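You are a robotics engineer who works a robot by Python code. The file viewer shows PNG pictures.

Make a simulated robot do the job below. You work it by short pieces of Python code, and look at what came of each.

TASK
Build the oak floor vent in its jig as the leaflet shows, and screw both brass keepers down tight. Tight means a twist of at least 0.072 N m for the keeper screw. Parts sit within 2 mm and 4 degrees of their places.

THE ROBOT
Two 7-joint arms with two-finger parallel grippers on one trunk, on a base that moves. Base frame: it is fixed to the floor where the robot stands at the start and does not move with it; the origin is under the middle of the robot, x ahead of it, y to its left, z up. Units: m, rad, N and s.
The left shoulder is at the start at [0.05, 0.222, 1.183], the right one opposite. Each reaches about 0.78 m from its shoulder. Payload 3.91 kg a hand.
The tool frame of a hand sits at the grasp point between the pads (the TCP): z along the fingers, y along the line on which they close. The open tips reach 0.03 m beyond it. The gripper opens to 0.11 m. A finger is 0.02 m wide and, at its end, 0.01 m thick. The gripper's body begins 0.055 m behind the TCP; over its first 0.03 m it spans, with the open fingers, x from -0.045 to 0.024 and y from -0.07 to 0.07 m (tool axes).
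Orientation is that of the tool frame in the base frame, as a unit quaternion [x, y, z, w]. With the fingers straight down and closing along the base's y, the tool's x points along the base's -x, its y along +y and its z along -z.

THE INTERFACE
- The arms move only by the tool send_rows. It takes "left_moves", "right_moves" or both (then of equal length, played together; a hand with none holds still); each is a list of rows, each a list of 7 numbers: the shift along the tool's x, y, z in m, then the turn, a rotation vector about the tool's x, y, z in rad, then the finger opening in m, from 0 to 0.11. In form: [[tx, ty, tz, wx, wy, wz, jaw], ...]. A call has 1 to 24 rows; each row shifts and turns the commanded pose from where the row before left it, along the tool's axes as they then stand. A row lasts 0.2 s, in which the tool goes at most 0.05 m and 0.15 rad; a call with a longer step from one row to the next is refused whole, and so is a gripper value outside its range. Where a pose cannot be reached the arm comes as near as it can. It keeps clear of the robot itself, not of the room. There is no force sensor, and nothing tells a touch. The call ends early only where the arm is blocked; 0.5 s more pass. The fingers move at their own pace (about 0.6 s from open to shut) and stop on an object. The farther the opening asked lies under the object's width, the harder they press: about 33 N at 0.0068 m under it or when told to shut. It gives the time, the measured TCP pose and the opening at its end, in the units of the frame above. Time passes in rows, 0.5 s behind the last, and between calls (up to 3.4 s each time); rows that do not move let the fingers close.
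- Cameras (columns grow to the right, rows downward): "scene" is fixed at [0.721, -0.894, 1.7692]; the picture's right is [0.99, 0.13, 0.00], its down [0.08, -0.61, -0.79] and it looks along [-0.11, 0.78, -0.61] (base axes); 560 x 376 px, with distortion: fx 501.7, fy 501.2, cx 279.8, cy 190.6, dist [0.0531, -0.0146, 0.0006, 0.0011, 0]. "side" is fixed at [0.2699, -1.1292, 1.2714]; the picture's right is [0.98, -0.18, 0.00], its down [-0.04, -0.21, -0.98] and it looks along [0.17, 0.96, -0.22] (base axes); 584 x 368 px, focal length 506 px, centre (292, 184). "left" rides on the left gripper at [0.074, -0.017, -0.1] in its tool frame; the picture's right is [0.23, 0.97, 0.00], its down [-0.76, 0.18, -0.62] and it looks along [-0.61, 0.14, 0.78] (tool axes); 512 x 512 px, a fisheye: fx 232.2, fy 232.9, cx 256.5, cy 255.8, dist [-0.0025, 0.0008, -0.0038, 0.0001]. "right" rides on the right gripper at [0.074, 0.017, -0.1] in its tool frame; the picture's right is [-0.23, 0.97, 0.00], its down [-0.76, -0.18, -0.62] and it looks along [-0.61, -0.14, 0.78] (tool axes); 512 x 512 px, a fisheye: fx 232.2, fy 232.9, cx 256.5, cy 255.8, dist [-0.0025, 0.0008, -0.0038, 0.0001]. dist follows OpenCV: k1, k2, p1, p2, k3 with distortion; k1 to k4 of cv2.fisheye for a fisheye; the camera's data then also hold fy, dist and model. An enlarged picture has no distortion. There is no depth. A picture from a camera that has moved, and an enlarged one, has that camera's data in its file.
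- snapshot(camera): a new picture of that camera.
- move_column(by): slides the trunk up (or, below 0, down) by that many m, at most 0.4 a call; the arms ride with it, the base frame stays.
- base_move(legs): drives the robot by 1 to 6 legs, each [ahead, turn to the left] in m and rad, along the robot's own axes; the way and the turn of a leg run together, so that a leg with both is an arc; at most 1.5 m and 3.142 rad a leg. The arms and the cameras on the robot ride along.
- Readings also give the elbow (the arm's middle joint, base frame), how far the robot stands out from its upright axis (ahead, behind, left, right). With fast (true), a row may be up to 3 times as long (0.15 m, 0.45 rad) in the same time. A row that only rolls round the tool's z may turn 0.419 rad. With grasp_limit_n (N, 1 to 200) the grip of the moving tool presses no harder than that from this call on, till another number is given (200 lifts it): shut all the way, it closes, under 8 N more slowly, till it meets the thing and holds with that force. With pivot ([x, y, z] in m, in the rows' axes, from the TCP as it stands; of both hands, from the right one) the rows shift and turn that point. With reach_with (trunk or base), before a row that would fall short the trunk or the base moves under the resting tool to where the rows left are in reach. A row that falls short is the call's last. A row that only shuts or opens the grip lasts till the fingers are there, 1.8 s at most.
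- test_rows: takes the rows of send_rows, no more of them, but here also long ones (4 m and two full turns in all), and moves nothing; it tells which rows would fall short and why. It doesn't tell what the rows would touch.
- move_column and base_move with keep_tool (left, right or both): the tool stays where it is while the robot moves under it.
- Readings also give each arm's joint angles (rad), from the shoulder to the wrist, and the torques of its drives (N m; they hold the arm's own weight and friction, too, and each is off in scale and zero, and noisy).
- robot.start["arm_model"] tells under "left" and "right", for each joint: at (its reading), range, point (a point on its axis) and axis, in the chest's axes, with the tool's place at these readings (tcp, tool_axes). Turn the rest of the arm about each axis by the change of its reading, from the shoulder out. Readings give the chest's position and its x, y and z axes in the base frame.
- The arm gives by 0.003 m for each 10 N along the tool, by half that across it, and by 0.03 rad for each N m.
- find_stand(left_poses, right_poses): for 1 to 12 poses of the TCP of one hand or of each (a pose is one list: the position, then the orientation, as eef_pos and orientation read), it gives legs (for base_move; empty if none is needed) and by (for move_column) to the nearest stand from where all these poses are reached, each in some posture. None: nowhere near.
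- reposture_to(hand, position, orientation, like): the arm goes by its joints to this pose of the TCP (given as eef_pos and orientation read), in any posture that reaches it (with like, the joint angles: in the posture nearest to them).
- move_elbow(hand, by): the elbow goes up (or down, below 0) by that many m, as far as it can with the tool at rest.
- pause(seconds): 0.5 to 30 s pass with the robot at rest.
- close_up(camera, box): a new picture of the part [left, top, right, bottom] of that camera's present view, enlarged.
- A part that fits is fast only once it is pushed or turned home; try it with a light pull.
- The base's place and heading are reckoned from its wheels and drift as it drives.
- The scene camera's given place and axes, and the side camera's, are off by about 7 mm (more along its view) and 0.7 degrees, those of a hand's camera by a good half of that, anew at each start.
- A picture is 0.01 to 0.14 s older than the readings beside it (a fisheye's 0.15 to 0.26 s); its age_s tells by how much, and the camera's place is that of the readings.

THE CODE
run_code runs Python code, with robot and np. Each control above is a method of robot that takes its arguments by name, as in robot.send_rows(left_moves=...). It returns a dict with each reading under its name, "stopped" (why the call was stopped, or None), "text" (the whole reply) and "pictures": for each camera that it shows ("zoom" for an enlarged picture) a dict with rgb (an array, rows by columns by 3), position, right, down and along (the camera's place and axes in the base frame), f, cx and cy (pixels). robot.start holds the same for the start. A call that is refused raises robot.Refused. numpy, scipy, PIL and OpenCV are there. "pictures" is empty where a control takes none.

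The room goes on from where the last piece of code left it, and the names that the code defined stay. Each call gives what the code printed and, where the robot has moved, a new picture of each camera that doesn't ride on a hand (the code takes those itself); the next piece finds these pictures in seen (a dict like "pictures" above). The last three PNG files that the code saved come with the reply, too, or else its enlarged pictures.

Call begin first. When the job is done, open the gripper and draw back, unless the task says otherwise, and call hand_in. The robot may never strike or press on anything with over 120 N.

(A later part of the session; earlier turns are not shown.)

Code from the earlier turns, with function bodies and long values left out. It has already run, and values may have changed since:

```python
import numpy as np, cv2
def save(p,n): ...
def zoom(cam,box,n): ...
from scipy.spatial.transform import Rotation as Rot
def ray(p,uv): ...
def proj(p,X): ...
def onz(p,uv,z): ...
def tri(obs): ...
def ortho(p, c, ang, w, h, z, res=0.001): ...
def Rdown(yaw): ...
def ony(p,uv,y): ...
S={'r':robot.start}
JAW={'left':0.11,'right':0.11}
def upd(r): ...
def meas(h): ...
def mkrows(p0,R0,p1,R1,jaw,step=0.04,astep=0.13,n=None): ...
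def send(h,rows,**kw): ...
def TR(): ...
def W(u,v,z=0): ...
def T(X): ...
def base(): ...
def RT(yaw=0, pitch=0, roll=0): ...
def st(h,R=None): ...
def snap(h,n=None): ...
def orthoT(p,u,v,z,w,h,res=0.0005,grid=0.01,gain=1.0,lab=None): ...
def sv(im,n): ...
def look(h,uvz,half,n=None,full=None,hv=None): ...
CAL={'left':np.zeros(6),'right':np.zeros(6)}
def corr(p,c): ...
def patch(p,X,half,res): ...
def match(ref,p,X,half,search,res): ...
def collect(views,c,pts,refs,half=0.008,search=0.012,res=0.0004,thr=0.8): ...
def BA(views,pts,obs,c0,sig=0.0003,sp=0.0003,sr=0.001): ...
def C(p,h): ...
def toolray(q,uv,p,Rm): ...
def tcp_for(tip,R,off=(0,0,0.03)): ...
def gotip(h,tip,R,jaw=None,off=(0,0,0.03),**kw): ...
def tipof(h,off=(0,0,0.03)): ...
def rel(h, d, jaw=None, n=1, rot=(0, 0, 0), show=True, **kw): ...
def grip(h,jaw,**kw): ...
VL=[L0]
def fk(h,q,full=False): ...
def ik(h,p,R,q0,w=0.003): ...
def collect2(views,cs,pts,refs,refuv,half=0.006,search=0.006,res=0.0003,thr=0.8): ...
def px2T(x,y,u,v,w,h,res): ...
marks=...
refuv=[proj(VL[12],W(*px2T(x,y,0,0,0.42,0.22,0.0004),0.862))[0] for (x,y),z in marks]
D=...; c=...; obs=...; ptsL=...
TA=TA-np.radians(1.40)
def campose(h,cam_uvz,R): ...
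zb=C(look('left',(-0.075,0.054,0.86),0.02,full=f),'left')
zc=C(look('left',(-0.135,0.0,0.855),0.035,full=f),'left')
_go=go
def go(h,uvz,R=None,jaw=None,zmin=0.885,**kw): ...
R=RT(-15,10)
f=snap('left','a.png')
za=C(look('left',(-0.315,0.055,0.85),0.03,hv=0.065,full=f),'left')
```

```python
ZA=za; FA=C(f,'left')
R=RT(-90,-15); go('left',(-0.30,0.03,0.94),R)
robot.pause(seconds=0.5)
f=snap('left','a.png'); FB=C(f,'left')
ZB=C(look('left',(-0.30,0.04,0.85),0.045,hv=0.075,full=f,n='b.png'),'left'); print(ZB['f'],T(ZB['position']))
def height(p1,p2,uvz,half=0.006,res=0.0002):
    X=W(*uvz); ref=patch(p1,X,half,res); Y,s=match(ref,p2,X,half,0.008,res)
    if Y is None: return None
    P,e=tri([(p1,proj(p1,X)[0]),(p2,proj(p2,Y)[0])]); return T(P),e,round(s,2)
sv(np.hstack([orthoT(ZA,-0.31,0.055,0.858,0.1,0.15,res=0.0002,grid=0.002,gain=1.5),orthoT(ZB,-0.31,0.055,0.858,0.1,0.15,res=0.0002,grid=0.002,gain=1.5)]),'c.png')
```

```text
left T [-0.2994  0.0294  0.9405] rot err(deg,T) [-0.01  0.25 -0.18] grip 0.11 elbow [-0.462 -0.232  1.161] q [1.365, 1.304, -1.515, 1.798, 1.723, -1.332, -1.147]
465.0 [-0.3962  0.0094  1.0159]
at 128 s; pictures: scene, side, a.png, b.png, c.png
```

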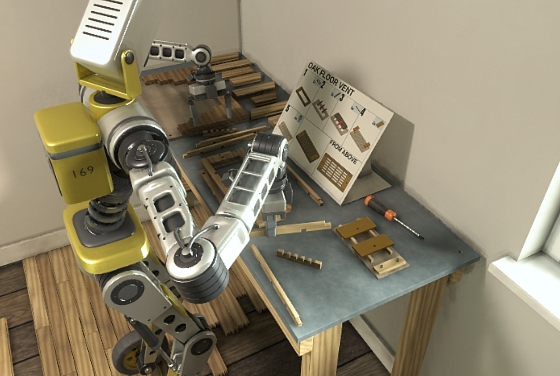

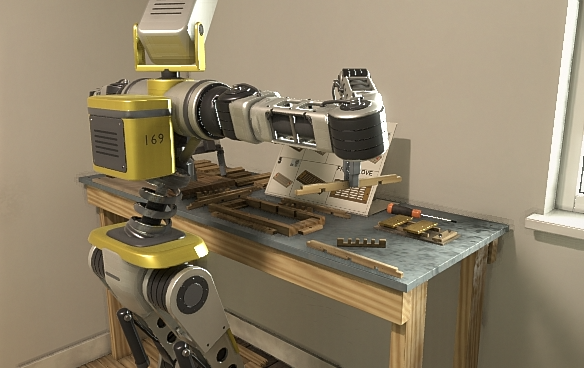

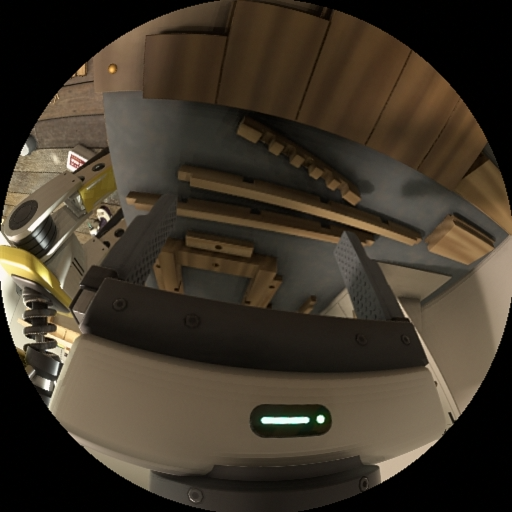

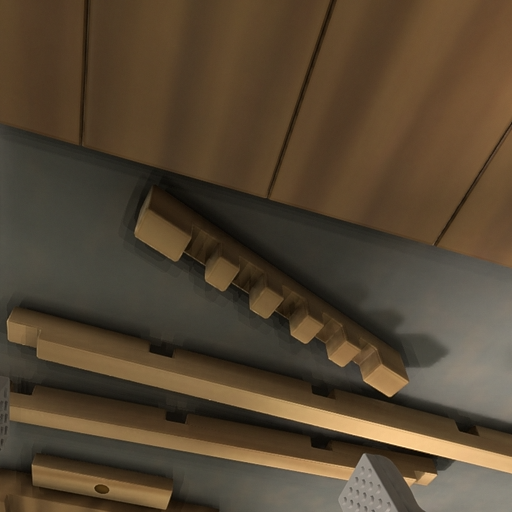

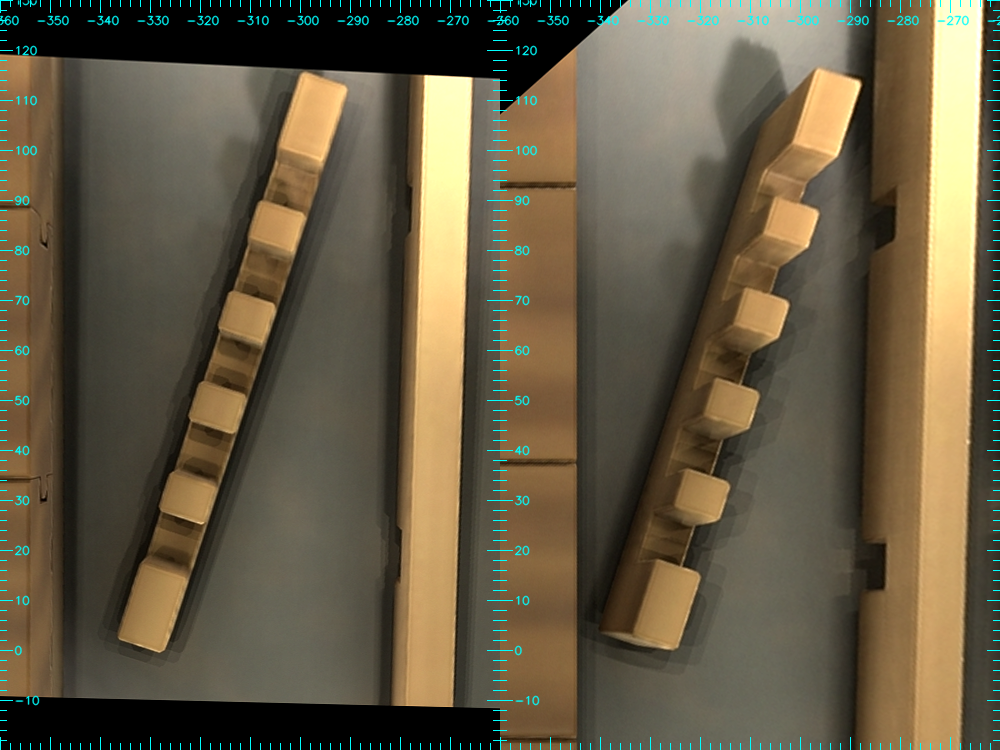

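```python
def rect(p,o,ex,ey,xr,yr,res,grid=0.002,gain=1.5):
    # plane through world point o, axes ex (right), ey (up); ranges in m
    xs=np.arange(xr[0],xr[1],res); ys=np.arange(yr[1],yr[0],-res)
    U,Vv=np.meshgrid(xs,ys); X=o+U.reshape(-1,1)*ex+Vv.reshape(-1,1)*ey
    uv=proj(p,X).astype(np.float32).reshape(len(ys),len(xs),2)
    im=cv2.remap(p['rgb'],uv[...,0],uv[...,1],cv2.INTER_CUBIC)
    im=np.clip(im.astype(float)*gain,0,255).astype(np.uint8).copy(); H,Wd=im.shape[:2]
    if grid:
        lab=5 if grid/res<40 else 1
        for k in range(int(np.ceil(xr[0]/grid)),int(xr[1]/grid)+1):
            x=int(round((k*grid-xr[0])/res)); L=12 if k%lab==0 else 6
            cv2.line(im,(x,0),(x,L),(0,255,255),1); cv2.line(im,(x,H-1),(x,H-1-L),(0,255,255),1)
            if k%lab==0: cv2.putText(im,'%g'%round(k*grid*1000,1),(x-10,24),0,0.38,(0,255,255),1,cv2.LINE_AA)
        for k in range(int(np.ceil(yr[0]/grid)),int(yr[1]/grid)+1):
            y=int(round((yr[1]-k*grid)/res)); L=12 if k%lab==0 else 6
            cv2.line(im,(0,y),(L,y),(0,255,255),1); cv2.line(im,(Wd-1,y),(Wd-1-L,y),(0,255,255),1)
            if k%lab==0: cv2.putText(im,'%g'%round(k*grid*1000,1),(14,y+4),0,0.38,(0,255,255),1,cv2.LINE_AA)
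    return im
EZ=np.array([0,0,1.])
def TV(d): return TR().apply(d)
a=np.array([-0.3360,0.0040,0.84]); b=np.array([-0.3000,0.1143,0.84]); d=(b-a)/np.linalg.norm(b-a)
im1=rect(ZB,W(*a),TV(d),EZ,(-0.01,0.13),(-0.006,0.034),0.000125,gain=2)
a=np.array([-0.2800,-0.0,0.84]); b=np.array([-0.2752,0.11,0.84]); d=(b-a)/np.linalg.norm(b-a)
im2=rect(ZB,W(*a),TV(d),EZ,(-0.05,0.09),(-0.006,0.034),0.000125,gain=2)
sv(np.vstack([im1[:,:1120],im2[:,:1120]]),'a.png')
```

```text
at 128 s; pictures: a.png
```

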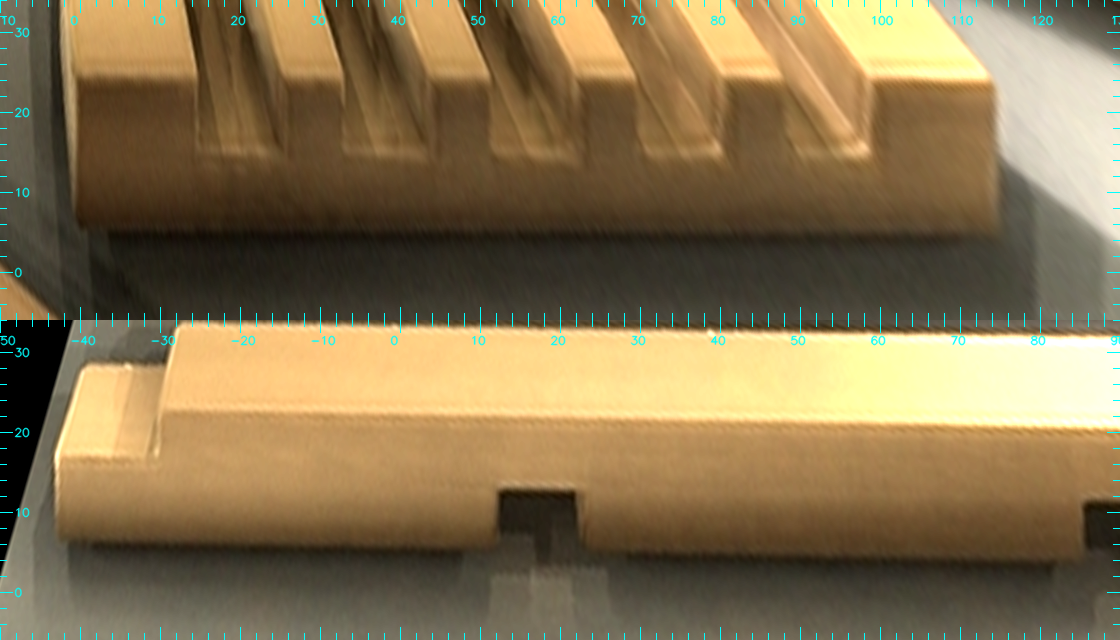

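```python
CMD={h:meas(h) for h in('left','right')}
RES={'left':[],'right':[]}
def send(h,rows,**kw):
    for i in range(0,len(rows),24):
        r=upd(robot.send_rows(**{h+'_moves':rows[i:i+24]},**kw))
        if r.get('stopped'):
            CMD[h]=meas(h); print(r['text']); break
        p,R=CMD[h]
        for w in rows[i:i+24]:
            p=p+R.apply(w[:3]); R=R*Rot.from_rotvec(w[3:6])
        CMD[h]=(p,R)
    JAW[h]=rows[-1][6]
    return r
def err(h):
    p,R=meas(h); pc,Rc=CMD[h]
    return TR().inv().apply(p-pc),TR().inv().apply((R*Rc.inv()).as_rotvec())
def learn(h,g=None):
    e,w=err(h); RES[h].append(np.r_[e,w]); g=g or max(0.12,1/(len(RES[h])+1))
    p,R=CMD[h]; CMD[h]=(p+g*TV(e),Rot.from_rotvec(g*TV(w))*R)
def st(h,R=None):
    e,w=err(h); r=S['r']
    print(h,'tip',tipof(h),'err mm',np.round(e*1000,1),'deg',np.round(np.degrees(w),2),'grip',r[h+'_grip_width'],'q',np.round(r[h+'_joint angles'],2))
def go(h,uvz,R=None,jaw=None,step=0.04,test=True,astep=0.13,n=None,show=True,zmin=0.885,free=True,**kw):
    p0,R0=CMD[h]
    if R is None: R=R0
    if jaw is None: jaw=JAW[h]
    low=min((np.array(uvz)+TR().inv().apply(R.apply([a*0.01,b*(jaw/2+0.008),0.03])))[2] for a in(-1,1) for b in(-1,1))
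    if low<zmin: raise RuntimeError('too low %.4f'%low)
    rows=mkrows(p0,R0,W(*uvz),R,jaw,step,astep,n)
    if test and len(rows)<=24:
        t=robot.test_rows(**{h+'_moves':rows})['text']
        if not t.startswith('every row is in reach'):
            print('NOT MOVED:',t); raise RuntimeError('reach')
    r=send(h,rows+([[0]*6+[float(jaw)]] if len(rows)<24 else []),**kw)
    if show: st(h)
    if free and not r.get('stopped'): learn(h)
    return r
def rel(h,d,jaw=None,n=1,rot=(0,0,0),show=True,about=(0,0,0.03),**kw):
    p0,R0=CMD[h]
    if jaw is None: jaw=JAW[h]
    R1=Rot.from_rotvec(TV(np.radians(rot)))*R0
    p1=p0+TV(d)+R0.apply(about)-R1.apply(about)
    r=send(h,mkrows(p0,R0,p1,R1,jaw,n=n),**kw)
    if show:
        e,w=err(h); print(h,'tip',tipof(h),'err',np.round(e*1000,1),np.round(np.degrees(w),2),'grip',r[h+'_grip_width'],'tq',r[h+'_joint torques'])
    return r
def cmdtip(h): p,R=CMD[h]; return T(p+R.apply([0,0,0.03]))
Rg=RT(-17.8)
gotip('left',(-0.3137,0.0577,0.92),Rg,0.026)
gotip('left',(-0.3137,0.0577,0.90),Rg,0.026)
gotip('left',(-0.3137,0.0577,0.885),Rg,0.026,zmin=0.87)
gotip('left',(-0.3137,0.0577,0.872),Rg,0.026,zmin=0.86)
f=snap('left','a.png'); z=C(look('left',(-0.318,0.04,0.862),0.03,hv=0.05,full=f,n='b.png'),'left')
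sv(orthoT(z,-0.31,0.055,0.862,0.1,0.15,res=0.0002,grid=0.002,gain=1.5),'c.png')
```

```text
left tip [-0.314   0.0568  0.9185] err mm [-0.4 -0.8 -1.5] deg [-0.26 -0.26  0.44] grip 0.0252 q [ 1.51  1.18 -1.62  1.74  1.53 -1.47  0.24]
left tip [-0.3133  0.0572  0.8995] err mm [ 0.2 -0.4 -0.5] deg [-0.1  -0.2  -0.03] grip 0.0252 q [ 1.47  1.17 -1.64  1.74  1.51 -1.42  0.24]
left tip [-0.3138  0.0575  0.8859] err mm [-0.  -0.1  0.9] deg [-0.15  0.21 -0.03] grip 0.0252 q [ 1.44  1.16 -1.65  1.73  1.48 -1.39  0.24]
left tip [-0.3135  0.0573  0.8712] err mm [ 0.3 -0.3 -0.8] deg [-0.15  0.21 -0.03] grip 0.0252 q [ 1.41  1.15 -1.65  1.72  1.47 -1.36  0.24]
at 132 s; pictures: scene, side, a.png, b.png, c.png
```

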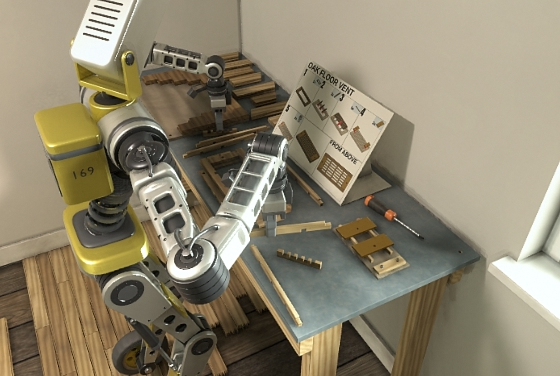

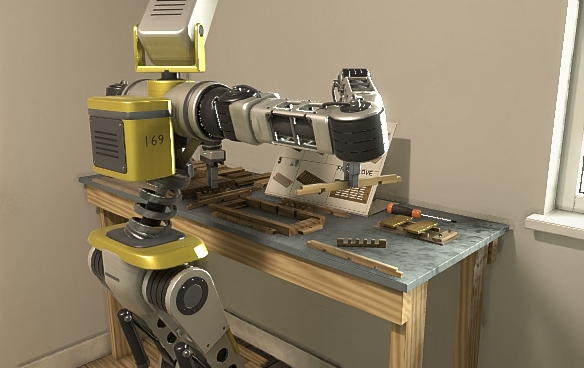

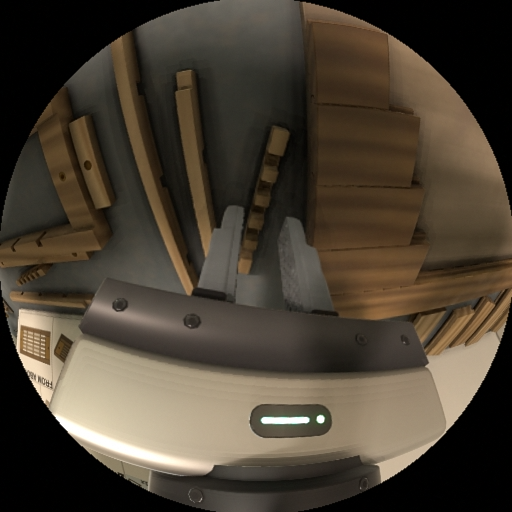

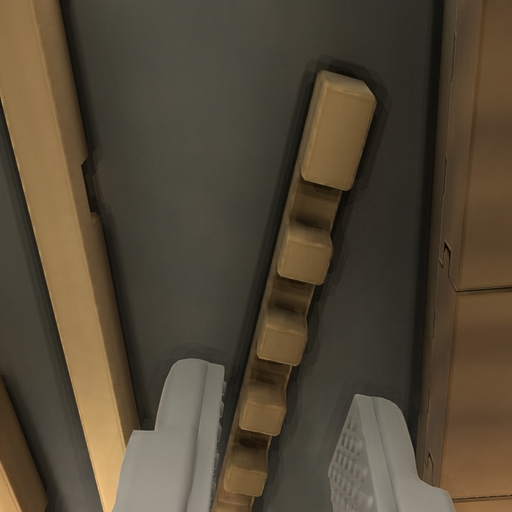

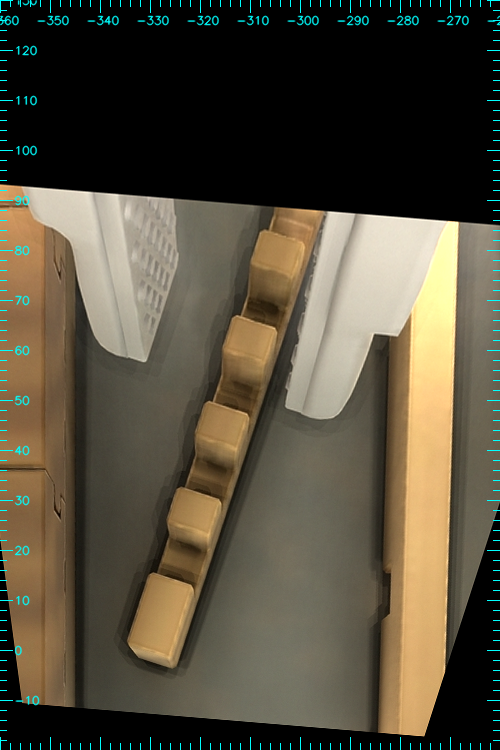

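```python
rel('left',(0.0004,-0.0005,-0.022),n=3)
for i in range(6):
    rel('left',(0,0,-0.002)); print('   cmd',cmdtip('left'))
    if err('left')[0][2]>0.002: break
```

```text
left tip [-0.3135  0.057   0.8505] err [-0.2 -0.1  0.7] [-0.02  0.11 -0.02] grip 0.0252 tq [10.2, 1.28, 5.24, 0.33, -0.03, 0.07, 0.0]
left tip [-0.3139  0.0576  0.8486] err [-0.6  0.5  0.8] [-0.02  0.11 -0.02] grip 0.0252 tq [9.83, 1.08, 5.1, 0.11, -0.07, 0.06, 0.02]
   cmd [-0.3133  0.0571  0.8478]
left tip [-0.3126  0.0582  0.8467] err [0.7 1.1 0.9] [-0.02  0.11 -0.02] grip 0.0252 tq [10.13, 1.19, 5.24, 0.66, -0.03, 0.07, -0.01]
   cmd [-0.3133  0.0571  0.8458]
left tip [-0.3131  0.0589  0.8444] err [0.2 1.8 0.6] [-0.02  0.11 -0.02] grip 0.0252 tq [9.93, 1.17, 5.03, 0.39, -0.06, 0.12, 0.03]
   cmd [-0.3133  0.0571  0.8438]
left tip [-0.3136  0.0577  0.844 ] err [-0.2  0.7  2.2] [-0.12  0.16 -0.02] grip 0.0252 tq [9.92, 1.32, 5.18, 0.39, -0.03, 0.06, 0.04]
   cmd [-0.3133  0.0571  0.8418]
at 135 s; pictures: scene, side
```

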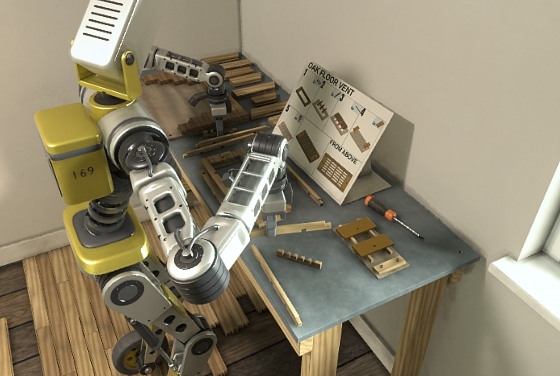

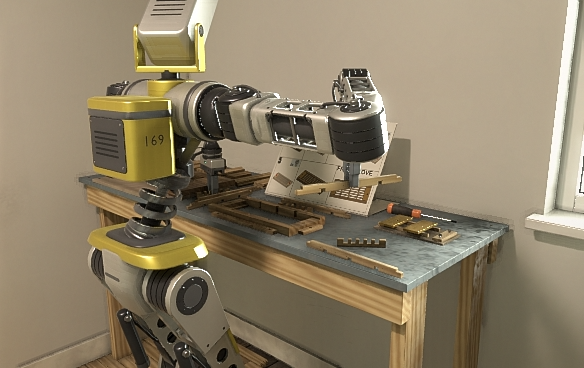

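```python
TQ0={}
def tq(h): return np.array(S['r'][h+'_joint torques'],float)
def tare(h,n=3):
    a=[tq(h)]
    for i in range(n-1):
        upd(robot.pause(seconds=0.5)); a.append(tq(h))
    TQ0[h]=np.mean(a,0)
def force(h,off=(0,0,0.03)):
    # force of the room on the tool, T axes
    p,R,P,A=fk(h,S['r'][h+'_joint angles'],True); x=p+R.apply(off)
    J=np.cross(A,x-P); w=1/np.array([0.25,0.25,0.15,0.2,0.06,0.06,0.04])
    F=np.linalg.lstsq(J*w[:,None],-(tq(h)-TQ0[h])*w,rcond=None)[0]
    return TR().inv().apply(F)
tare('left')
for i in range(5):
    rel('left',(0,0,-0.0015),show=False); F=force('left'); print(cmdtip('left'),tipof('left'),np.round(F,1),tq('left'))
    if F[2]>4: break
```

```text
[-0.3133  0.0571  0.8403] [-0.3124  0.0585  0.841 ] [-0.  -0.5  1.1] [ 9.98  1.2   5.17  0.23 -0.04  0.07 -0.02]
[-0.3133  0.0571  0.8388] [-0.314   0.0581  0.8394] [-0.1 -0.9  3.1] [ 9.28  1.12  4.74 -0.01 -0.05  0.16 -0.05]
[-0.3133  0.0571  0.8373] [-0.314   0.0581  0.8393] [-0.5 -1.5  5.7] [ 8.17  0.76  4.33  0.12 -0.06  0.31 -0.03]
at 137 s; pictures: scene, side
```

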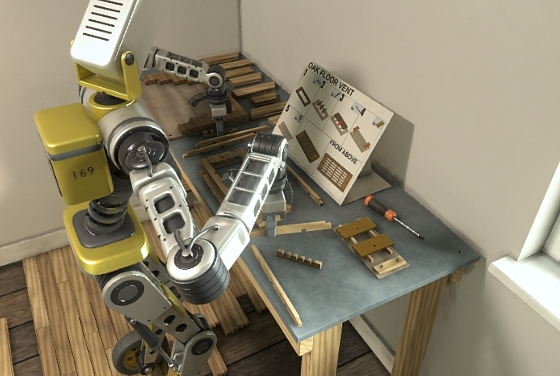

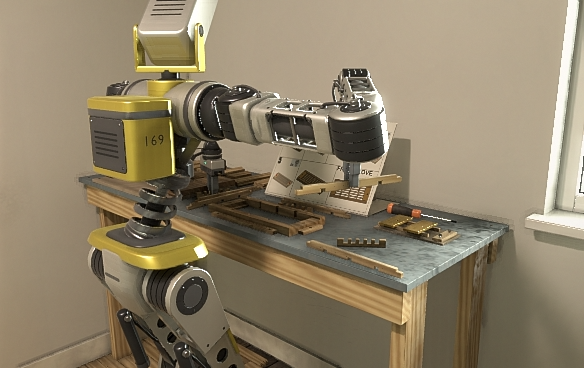

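```python
rel('left',(0,0,0.0072),n=2); print(cmdtip('left'))
grip('left',0.0); print(force('left'))
rel('left',(0,0,0.05),n=3)
f=snap('left','a.png'); z=look('left',tipof('left')+np.array([-0.01,-0.025,0.01]),0.025,hv=0.04,full=f,n='b.png')
def toolframe(h,p):
    # picture p expressed in the tool frame (no reading noise): from the nominal mount
    q=dict(p); M=MOUNT[h]
    q['position']=M[0]; q['right'],q['down'],q['along']=M[1].T
    return corr(q,CAL[h])
# mount as the pictures give it, averaged over the views
def mount_sample(h):
    p=snap(h); pm,Rm=meas(h); return Rm.inv().apply(p['position']-pm),Rm.inv().as_matrix()@np.stack([p['right'],p['down'],p['along']],1)
for i in range(2): print(mount_sample('left'))
print(mount_sample('right'))
r=robot.snapshot(camera='left'); print(r.keys())
```

```text
left tip [-0.312   0.0577  0.845 ] err [1.3 0.6 0.5] [-0.02  0.11 -0.02] grip 0.0252 tq [10.73, 2.22, 5.65, 0.67, 0.05, -0.05, 0.02]
[-0.3133  0.0571  0.8445]
left grip 0.0094 tip [-0.3121  0.0577  0.8451]
[-0.2858  0.012   0.3751]
left tip [-0.3145  0.0576  0.8956] err [-1.2  0.5  1.1] [-0.02  0.11 -0.02] grip 0.0094 tq [10.06, 0.61, 5.27, 0.03, -0.04, 0.07, -0.02]
(array([ 0.0739, -0.0186, -0.1011]), array([[ 0.2299, -0.7594, -0.6087],
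       [ 0.9732,  0.179 ,  0.1443],
       [-0.0006, -0.6256,  0.7802]]))
(array([ 0.0739, -0.0186, -0.1011]), array([[ 0.2299, -0.7594, -0.6087],
       [ 0.9732,  0.179 ,  0.1443],
       [-0.0006, -0.6256,  0.7802]]))
(array([ 0.0731,  0.0173, -0.0996]), array([[-0.2271, -0.7597, -0.6095],
       [ 0.974 , -0.178 , -0.1411],
       [-0.0014, -0.6255,  0.7802]]))
dict_keys(['stopped', 'text', 'taken', 'pictures'])
at 140 s; pictures: scene, side, a.png, b.png
```

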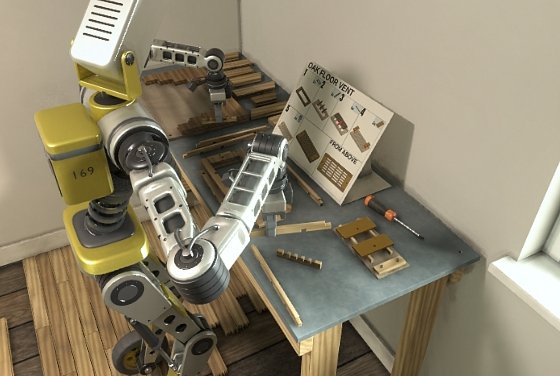

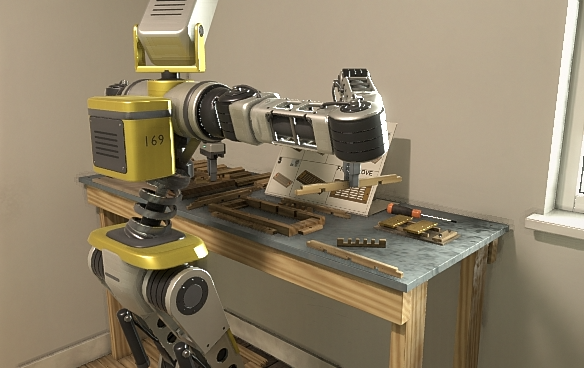

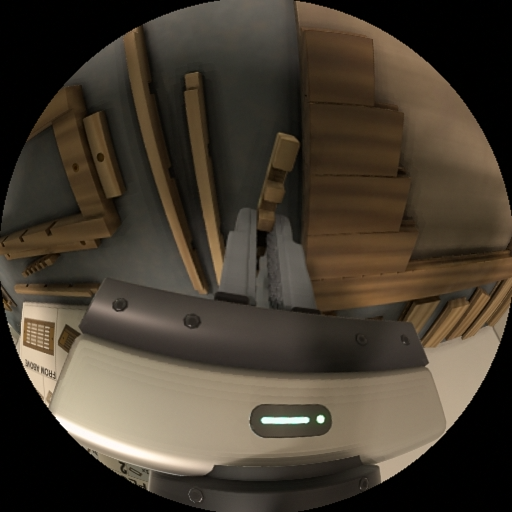

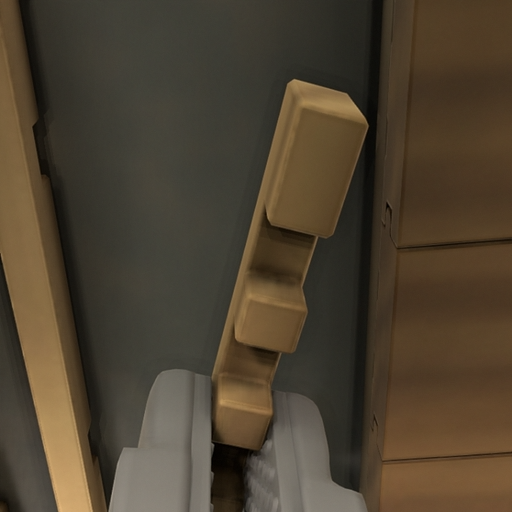

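```python
gotip('left',(-0.30,0.05,0.92),RT(-10))
gotip('left',(-0.075,0.0,0.92),RT(0))
gotip('left',(-0.075,0.0,0.885),RT(0),zmin=0.87)
gotip('left',(-0.075,0.0,0.872),RT(0),zmin=0.86)
print(cmdtip('left'))
f=snap('left','a.png'); z=C(look('left',(-0.075,-0.05,0.87),0.02,hv=0.025,full=f,n='b.png'),'left'); print(z['f'],T(z['position']))
sv(np.hstack([orthoT(z,-0.075,-0.045,zz,0.04,0.06,res=0.0001,grid=0.001,gain=1.5) for zz in (0.863,0.868,0.888)]),'c.png')
```

```text
left tip [-0.3003  0.0511  0.9199] err mm [-0.3  1.2 -0.1] deg [-0.11  0.04 -0.12] grip 0.0094 q [ 1.45  1.17 -1.57  1.8   1.5  -1.47  0.42]
left tip [-0.0758 -0.0022  0.9209] err mm [-0.8 -2.3  0.9] deg [0.14 0.07 0.2 ] grip 0.0094 q [ 1.48  0.67 -1.6   2.05  1.46 -1.52  1.35]
left tip [-0.0749 -0.001   0.8854] err mm [-0.  -1.   0.4] deg [ 0.07 -0.14  0.09] grip 0.0094 q [ 1.41  0.66 -1.64  2.02  1.38 -1.47  1.34]
left tip [-0.0753  0.0006  0.8733] err mm [-0.3  0.6  1.3] deg [ 0.11 -0.03  0.09] grip 0.0094 q [ 1.38  0.66 -1.66  2.    1.35 -1.45  1.34]
[-0.075   0.0001  0.8722]
885.2 [-0.0573 -0.0747  0.9996]
at 144 s; pictures: scene, side, a.png, b.png, c.png
```

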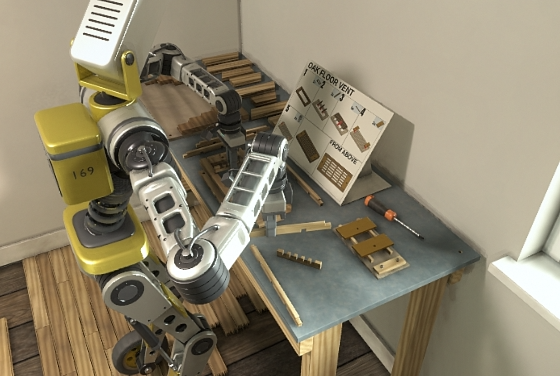

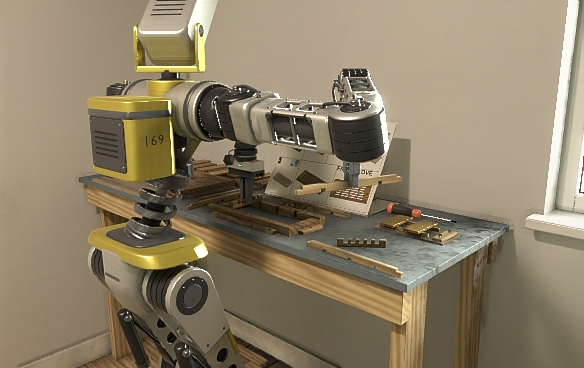

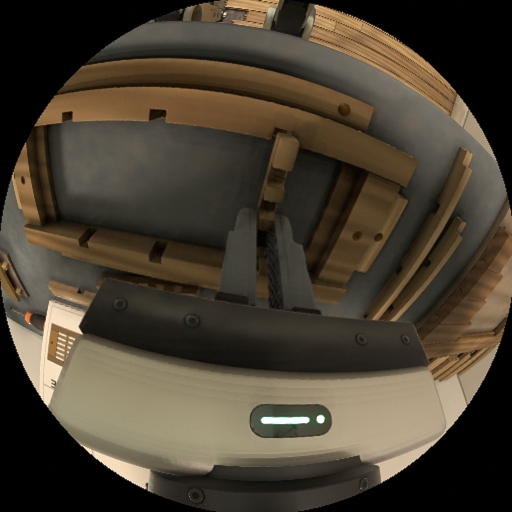

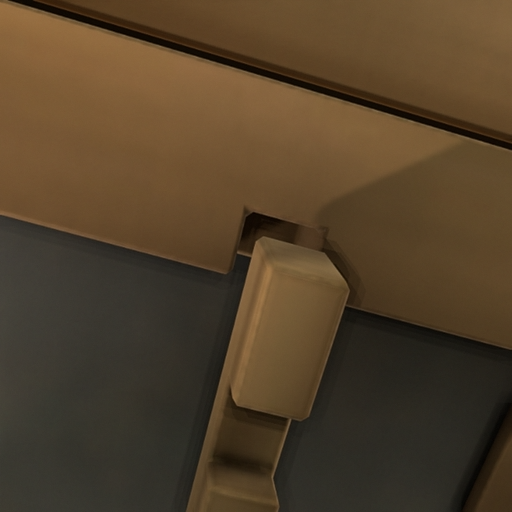

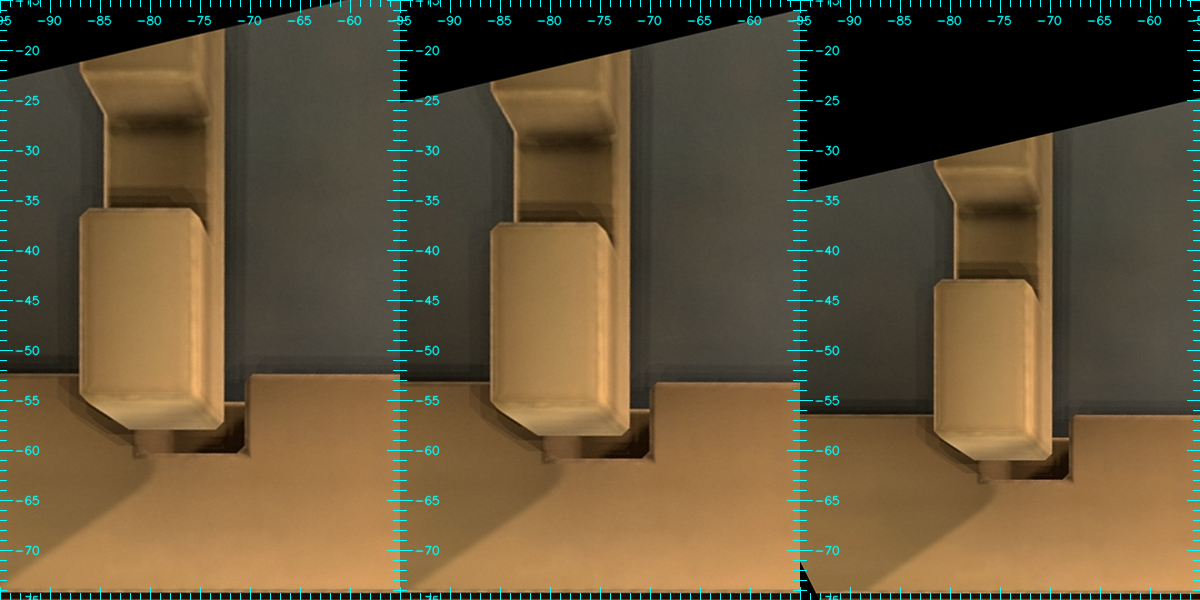

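```python
rel('left',(0.0012,-0.0012,-0.003),n=2)
f=snap('left'); z=C(look('left',(-0.075,-0.05,0.87),0.02,hv=0.025,full=f),'left'); print(z['f'],T(z['position']))
sv(np.hstack([orthoT(z,-0.075,-0.045,zz,0.04,0.06,res=0.0001,grid=0.001,gain=1.5) for zz in (0.863,0.865,0.885)]),'c.png')
```

```text
left tip [-0.0742  0.0006  0.87  ] err [-0.4  1.7  0.8] [ 0.06 -0.14  0.08] grip 0.0094 tq [11.08, -0.49, 4.79, 1.35, -0.05, 0.09, 0.07]
873.2 [-0.0547 -0.0755  0.9973]
at 145 s; pictures: scene, side, c.png
```

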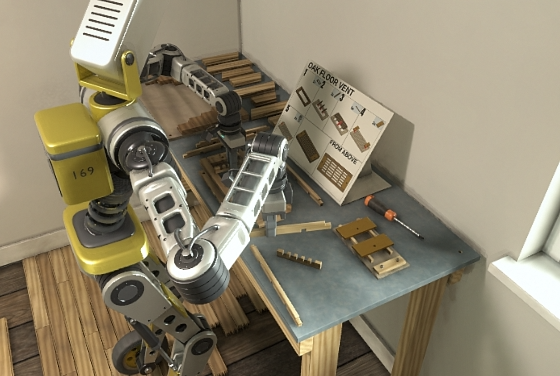

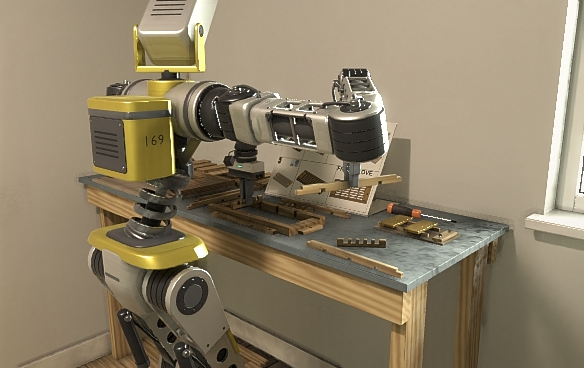

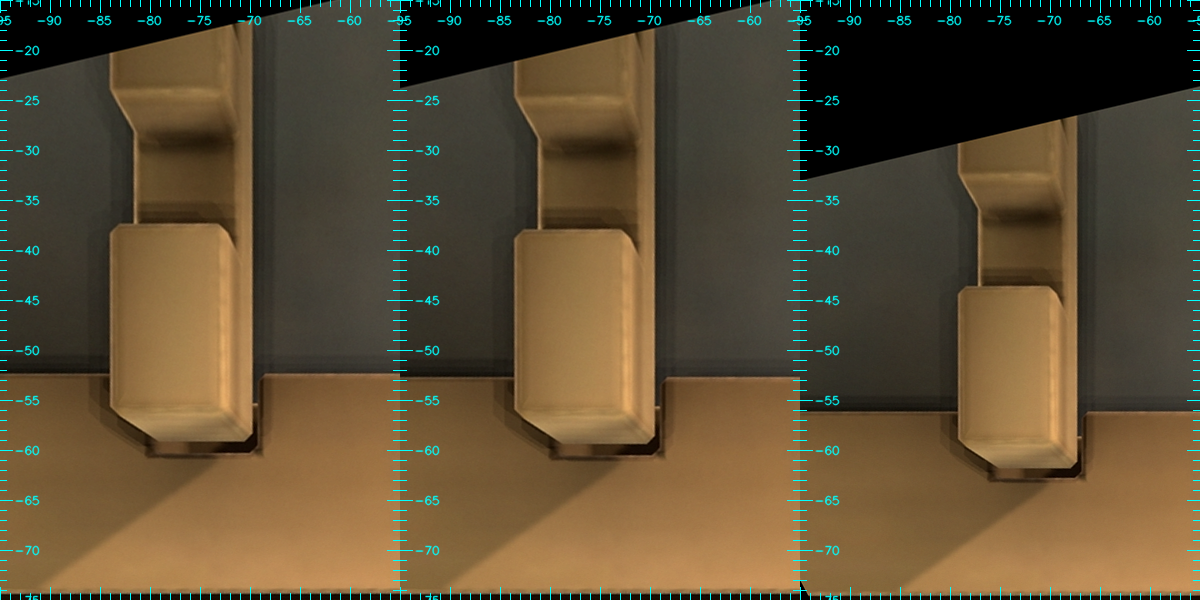

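```python
def descend(h,total,step=0.002,fmax=4,verbose=True):
    n=int(np.ceil(total/step-1e-9)); F=None
    for i in range(n):
        rel(h,(0,0,-total/n),show=False); F=force(h)
        if verbose: print(np.round(cmdtip(h),4),'meas z %.4f'%tipof(h)[2],np.round(F,1))
        if F[2]>fmax: return False
    return True
rel('left',(0,-0.0003,-0.0005)); tare('left')
descend('left',0.026,0.002)
f=snap('left'); z=C(look('left',(-0.075,-0.05,0.863),0.02,hv=0.025,full=f,n='a.png'),'left')
```

```text
left tip [-0.0756 -0.0014  0.869 ] err [-1.8  0.   0.3] [ 0.06 -0.14  0.08] grip 0.0094 tq [11.31, -0.25, 5.04, 0.81, -0.05, 0.1, -0.01]
[-0.0738 -0.0014  0.8667] meas z 0.8672 [-0.4 -0.1  1.3]
[-0.0738 -0.0014  0.8647] meas z 0.8648 [-0.3 -0.2  0.5]
[-0.0738 -0.0014  0.8627] meas z 0.8640 [-0.2 -0.3  0.5]
[-0.0738 -0.0014  0.8607] meas z 0.8612 [-0.4 -0.1  0.5]
[-0.0738 -0.0014  0.8587] meas z 0.8592 [-0.4 -0.2  0.8]
[-0.0738 -0.0014  0.8567] meas z 0.8577 [-0.2 -0.2  1.5]
[-0.0738 -0.0014  0.8547] meas z 0.8544 [-1.2  0.5  0.9]
[-0.0738 -0.0014  0.8527] meas z 0.8531 [-0.3 -0.1  1.4]
[-0.0738 -0.0014  0.8507] meas z 0.8524 [-0.2  0.1  1.2]
[-0.0738 -0.0014  0.8487] meas z 0.8493 [-0.2 -0.   0.2]
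[-0.0738 -0.0014  0.8467] meas z 0.8488 [-0.4  0.2  2.3]
[-0.0738 -0.0014  0.8447] meas z 0.8488 [-1.2 -0.8  7.8]
at 153 s; pictures: scene, side, a.png
```

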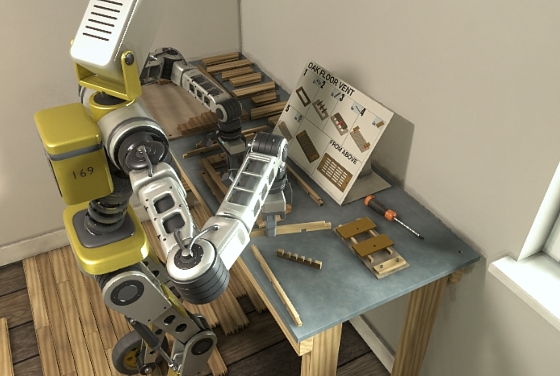

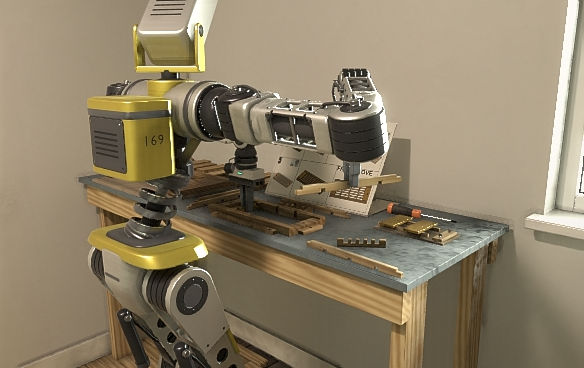

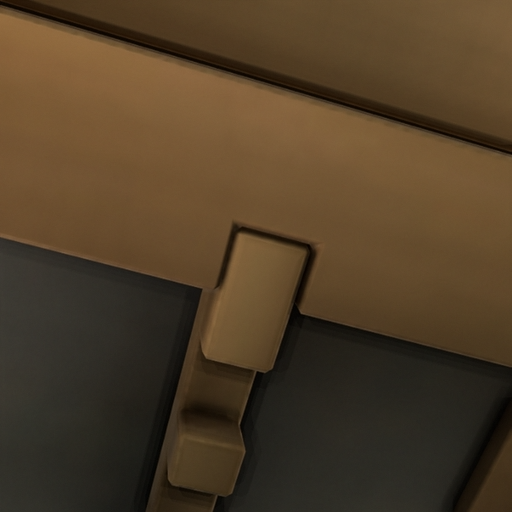

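```python
rel('left',(0,0,0.002)); grip('left',0.028)
rel('left',(0,0,0.06),n=3)
R=RT(-75,5); go('left',campose('left',(0.0,0.09,1.035),R),R,0.05)
f=snap('left','a.png'); z=C(look('left',(0.025,0.11,0.855),0.07,hv=0.045,full=f),'left'); print(z['f'],T(z['position']))
sv(orthoT(z,0.025,0.125,0.86,0.18,0.14,res=0.0002,grid=0.002,gain=1.5),'c.png')
sv(orthoT(C(f,'left'),0.0,0.08,0.857,0.44,0.32,res=0.0005,gain=1.5),'b.png')
```

```text
left tip [-0.0731  0.0007  0.8488] err [0.7 2.2 2.1] [-0.01  0.   -0.03] grip 0.0094 tq [10.97, 0.35, 4.44, 1.5, 0.04, 0.13, 0.08]
left grip 0.0284 tip [-0.0735 -0.0013  0.8473]
left tip [-0.0738 -0.0003  0.907 ] err [0.  1.1 0.3] [ 0.1  -0.03 -0.03] grip 0.0284 tq [10.89, -0.41, 5.33, 0.35, 0.01, 0.04, -0.02]
left tip [0.0551 0.1236 0.9018] err mm [-0.8  1.   2.8] deg [ 0.   -0.14  0.01] grip 0.0504 q [ 1.47  0.02 -1.63  1.11  1.49 -1.56 -0.24]
396.7 [0.0002 0.0858 1.0329]
at 158 s; pictures: scene, side, a.png, c.png, b.png
```

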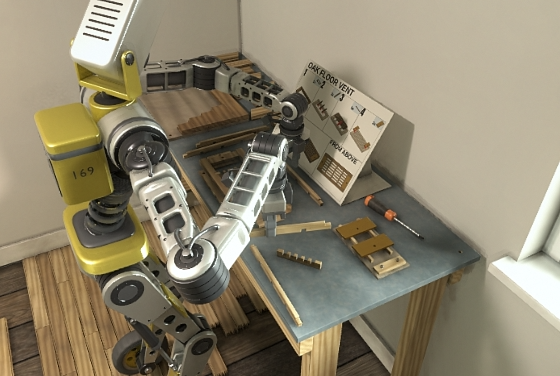

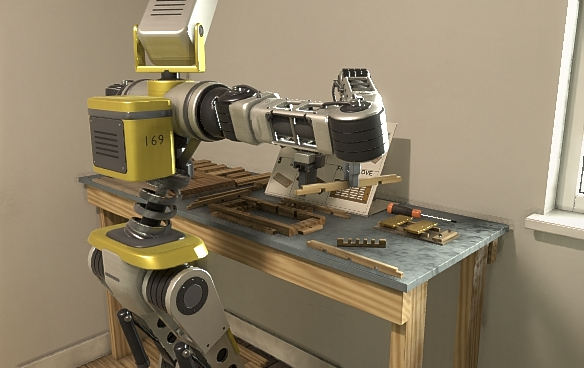

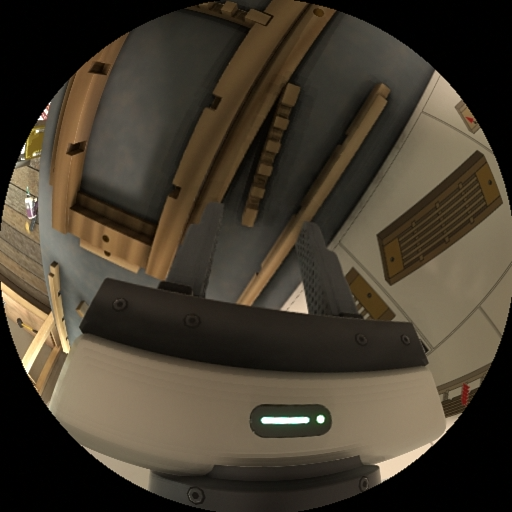

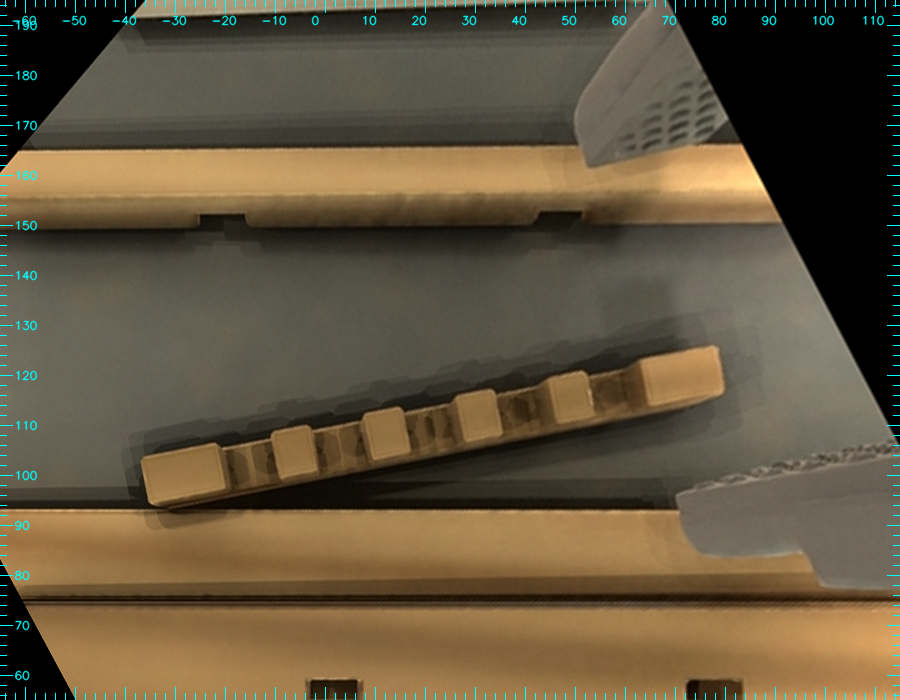

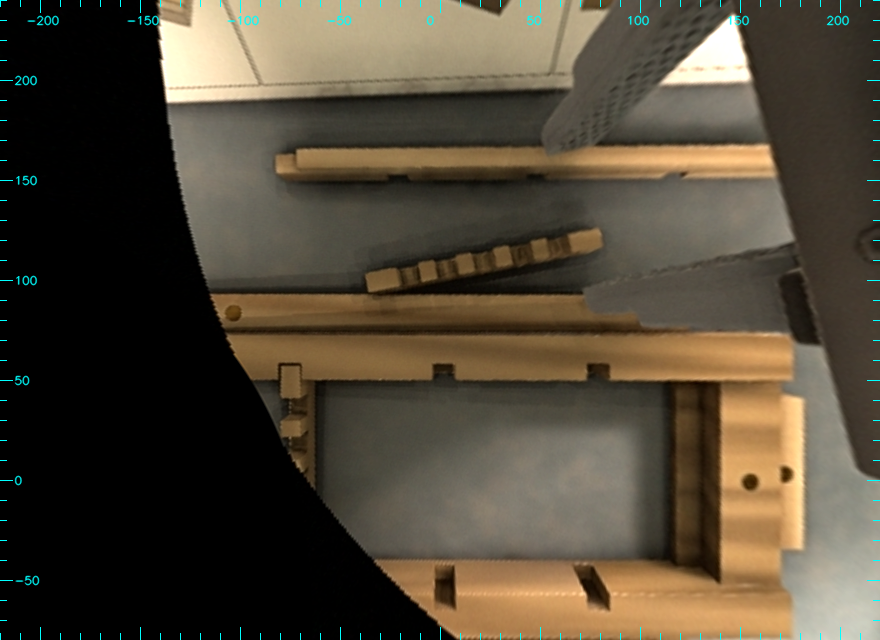

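```python
Rg=RT(-78.9)
gotip('left',(0.0213,0.110,0.89),Rg,0.024)
gotip('left',(0.0213,0.110,0.868),Rg,0.024,zmin=0.86)
f=snap('left','a.png'); z=C(look('left',(0.0,0.106,0.86),0.045,hv=0.03,full=f),'left'); print(z['f'],T(z['position']))
sv(orthoT(z,0.0,0.11,0.86,0.14,0.08,res=0.00015,grid=0.002,gain=1.5),'c.png')
```

```text
left tip [0.0205 0.1091 0.8897] err mm [-0.9 -1.  -0.3] deg [ 0.22 -0.13 -0.08] grip 0.0243 q [ 1.44  0.22 -1.63  1.36  1.46 -1.45 -0.26]
left tip [0.0205 0.1101 0.8678] err mm [-0.8  0.1 -0.2] deg [ 0.06 -0.1  -0.19] grip 0.0243 q [ 1.4   0.21 -1.65  1.33  1.43 -1.42 -0.26]
620.1 [-0.0475  0.0758  0.9956]
at 159 s; pictures: scene, side, a.png, c.png
```

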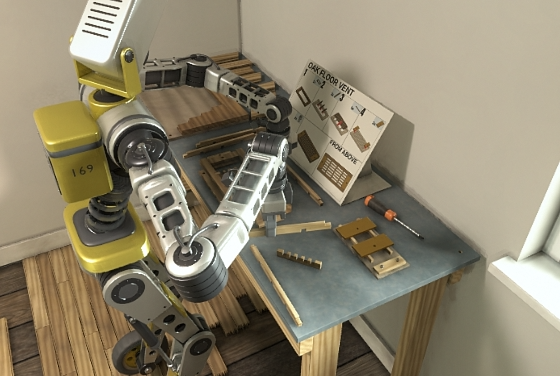

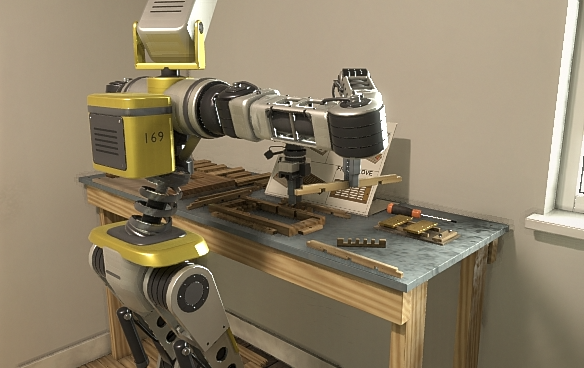

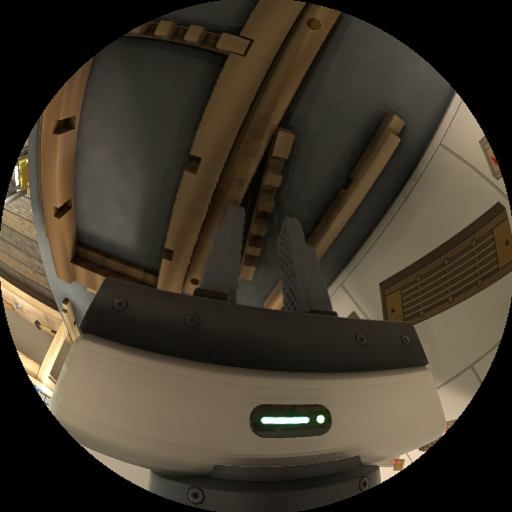

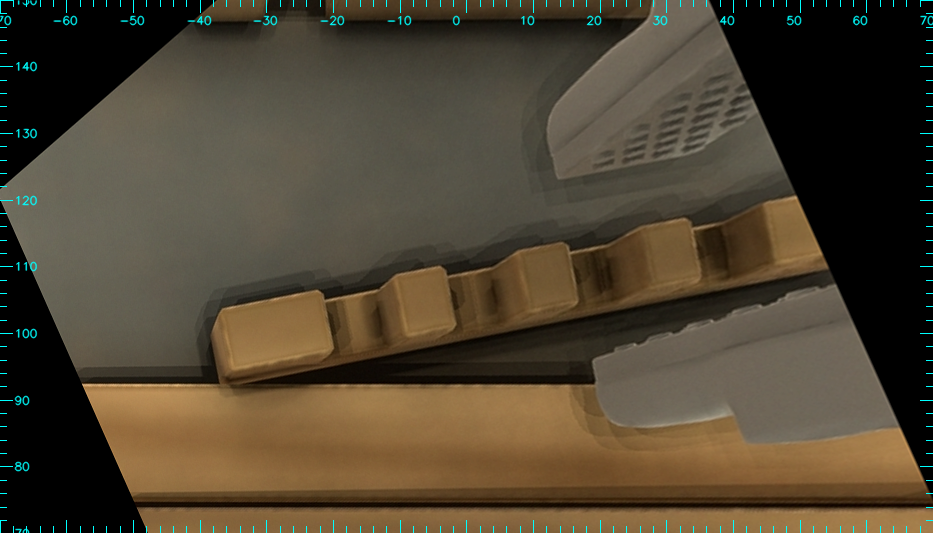

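```python
tare('left',2); rel('left',(0,0.0003,-0.010),n=2,show=False)
ok=descend('left',0.006,0.002)
grip('left',0.0); print(force('left'))
rel('left',(0,0.002,0.05),n=4)
gotip('left',(0.0,0.03,0.92),RT(-20))
gotip('left',(0.001,-0.001,0.90),RT(0))
gotip('left',(0.001,-0.001,0.8785),RT(0),zmin=0.86)
def barcheck(h,u0,zb,vv=-0.045):
    f=snap(h,'a.png'); z=C(look(h,(u0,vv*1.1,0.87),0.02,hv=0.025,full=f),h); print(z['f'],T(z['position']))
    sv(np.hstack([orthoT(z,u0,vv,zz,0.04,0.06,res=0.0001,grid=0.001,gain=1.5) for zz in (0.863,zb,zb+0.02)]),'c.png')
print(cmdtip('left')); barcheck('left',0.0,0.8665)
```

```text
[0.0212 0.1103 0.856 ] meas z 0.8563 [-0.3 -0.1  0.2]
[0.0212 0.1103 0.854 ] meas z 0.8542 [-0.5  0.2  0.1]
[0.0212 0.1103 0.852 ] meas z 0.8532 [-0.5 -0.1  0.5]
left grip 0.0092 tip [0.0215 0.1116 0.853 ]
[-0.0877  0.3493 -0.5026]
left tip [0.0206 0.1129 0.9023] err [-0.6  0.5  0.3] [ 0.05 -0.08 -0.06] grip 0.0092 tq [14.96, -0.91, 5.52, 0.39, 0.05, -0.08, 0.05]
left tip [-0.0007  0.0294  0.9213] err mm [-0.6 -0.7  1.3] deg [ 0.15  0.05 -0.04] grip 0.0092 q [ 1.45  0.4  -1.58  1.8   1.45 -1.54  1.03]
left tip [0.002  0.0003 0.9   ] err mm [1.  1.1 0. ] deg [0.25 0.04 0.34] grip 0.0092 q [ 1.42  0.41 -1.61  1.91  1.4  -1.52  1.48]
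left tip [0.0018 0.0002 0.8803] err mm [0.9 1.1 1.8] deg [0.18 0.18 0.2 ] grip 0.0092 q [ 1.38  0.4  -1.65  1.88  1.35 -1.48  1.47]
[ 0.0011 -0.0009  0.8787]
954.0 [ 0.0209 -0.0764  1.0071]
at 167 s; pictures: scene, side, a.png, c.png
```

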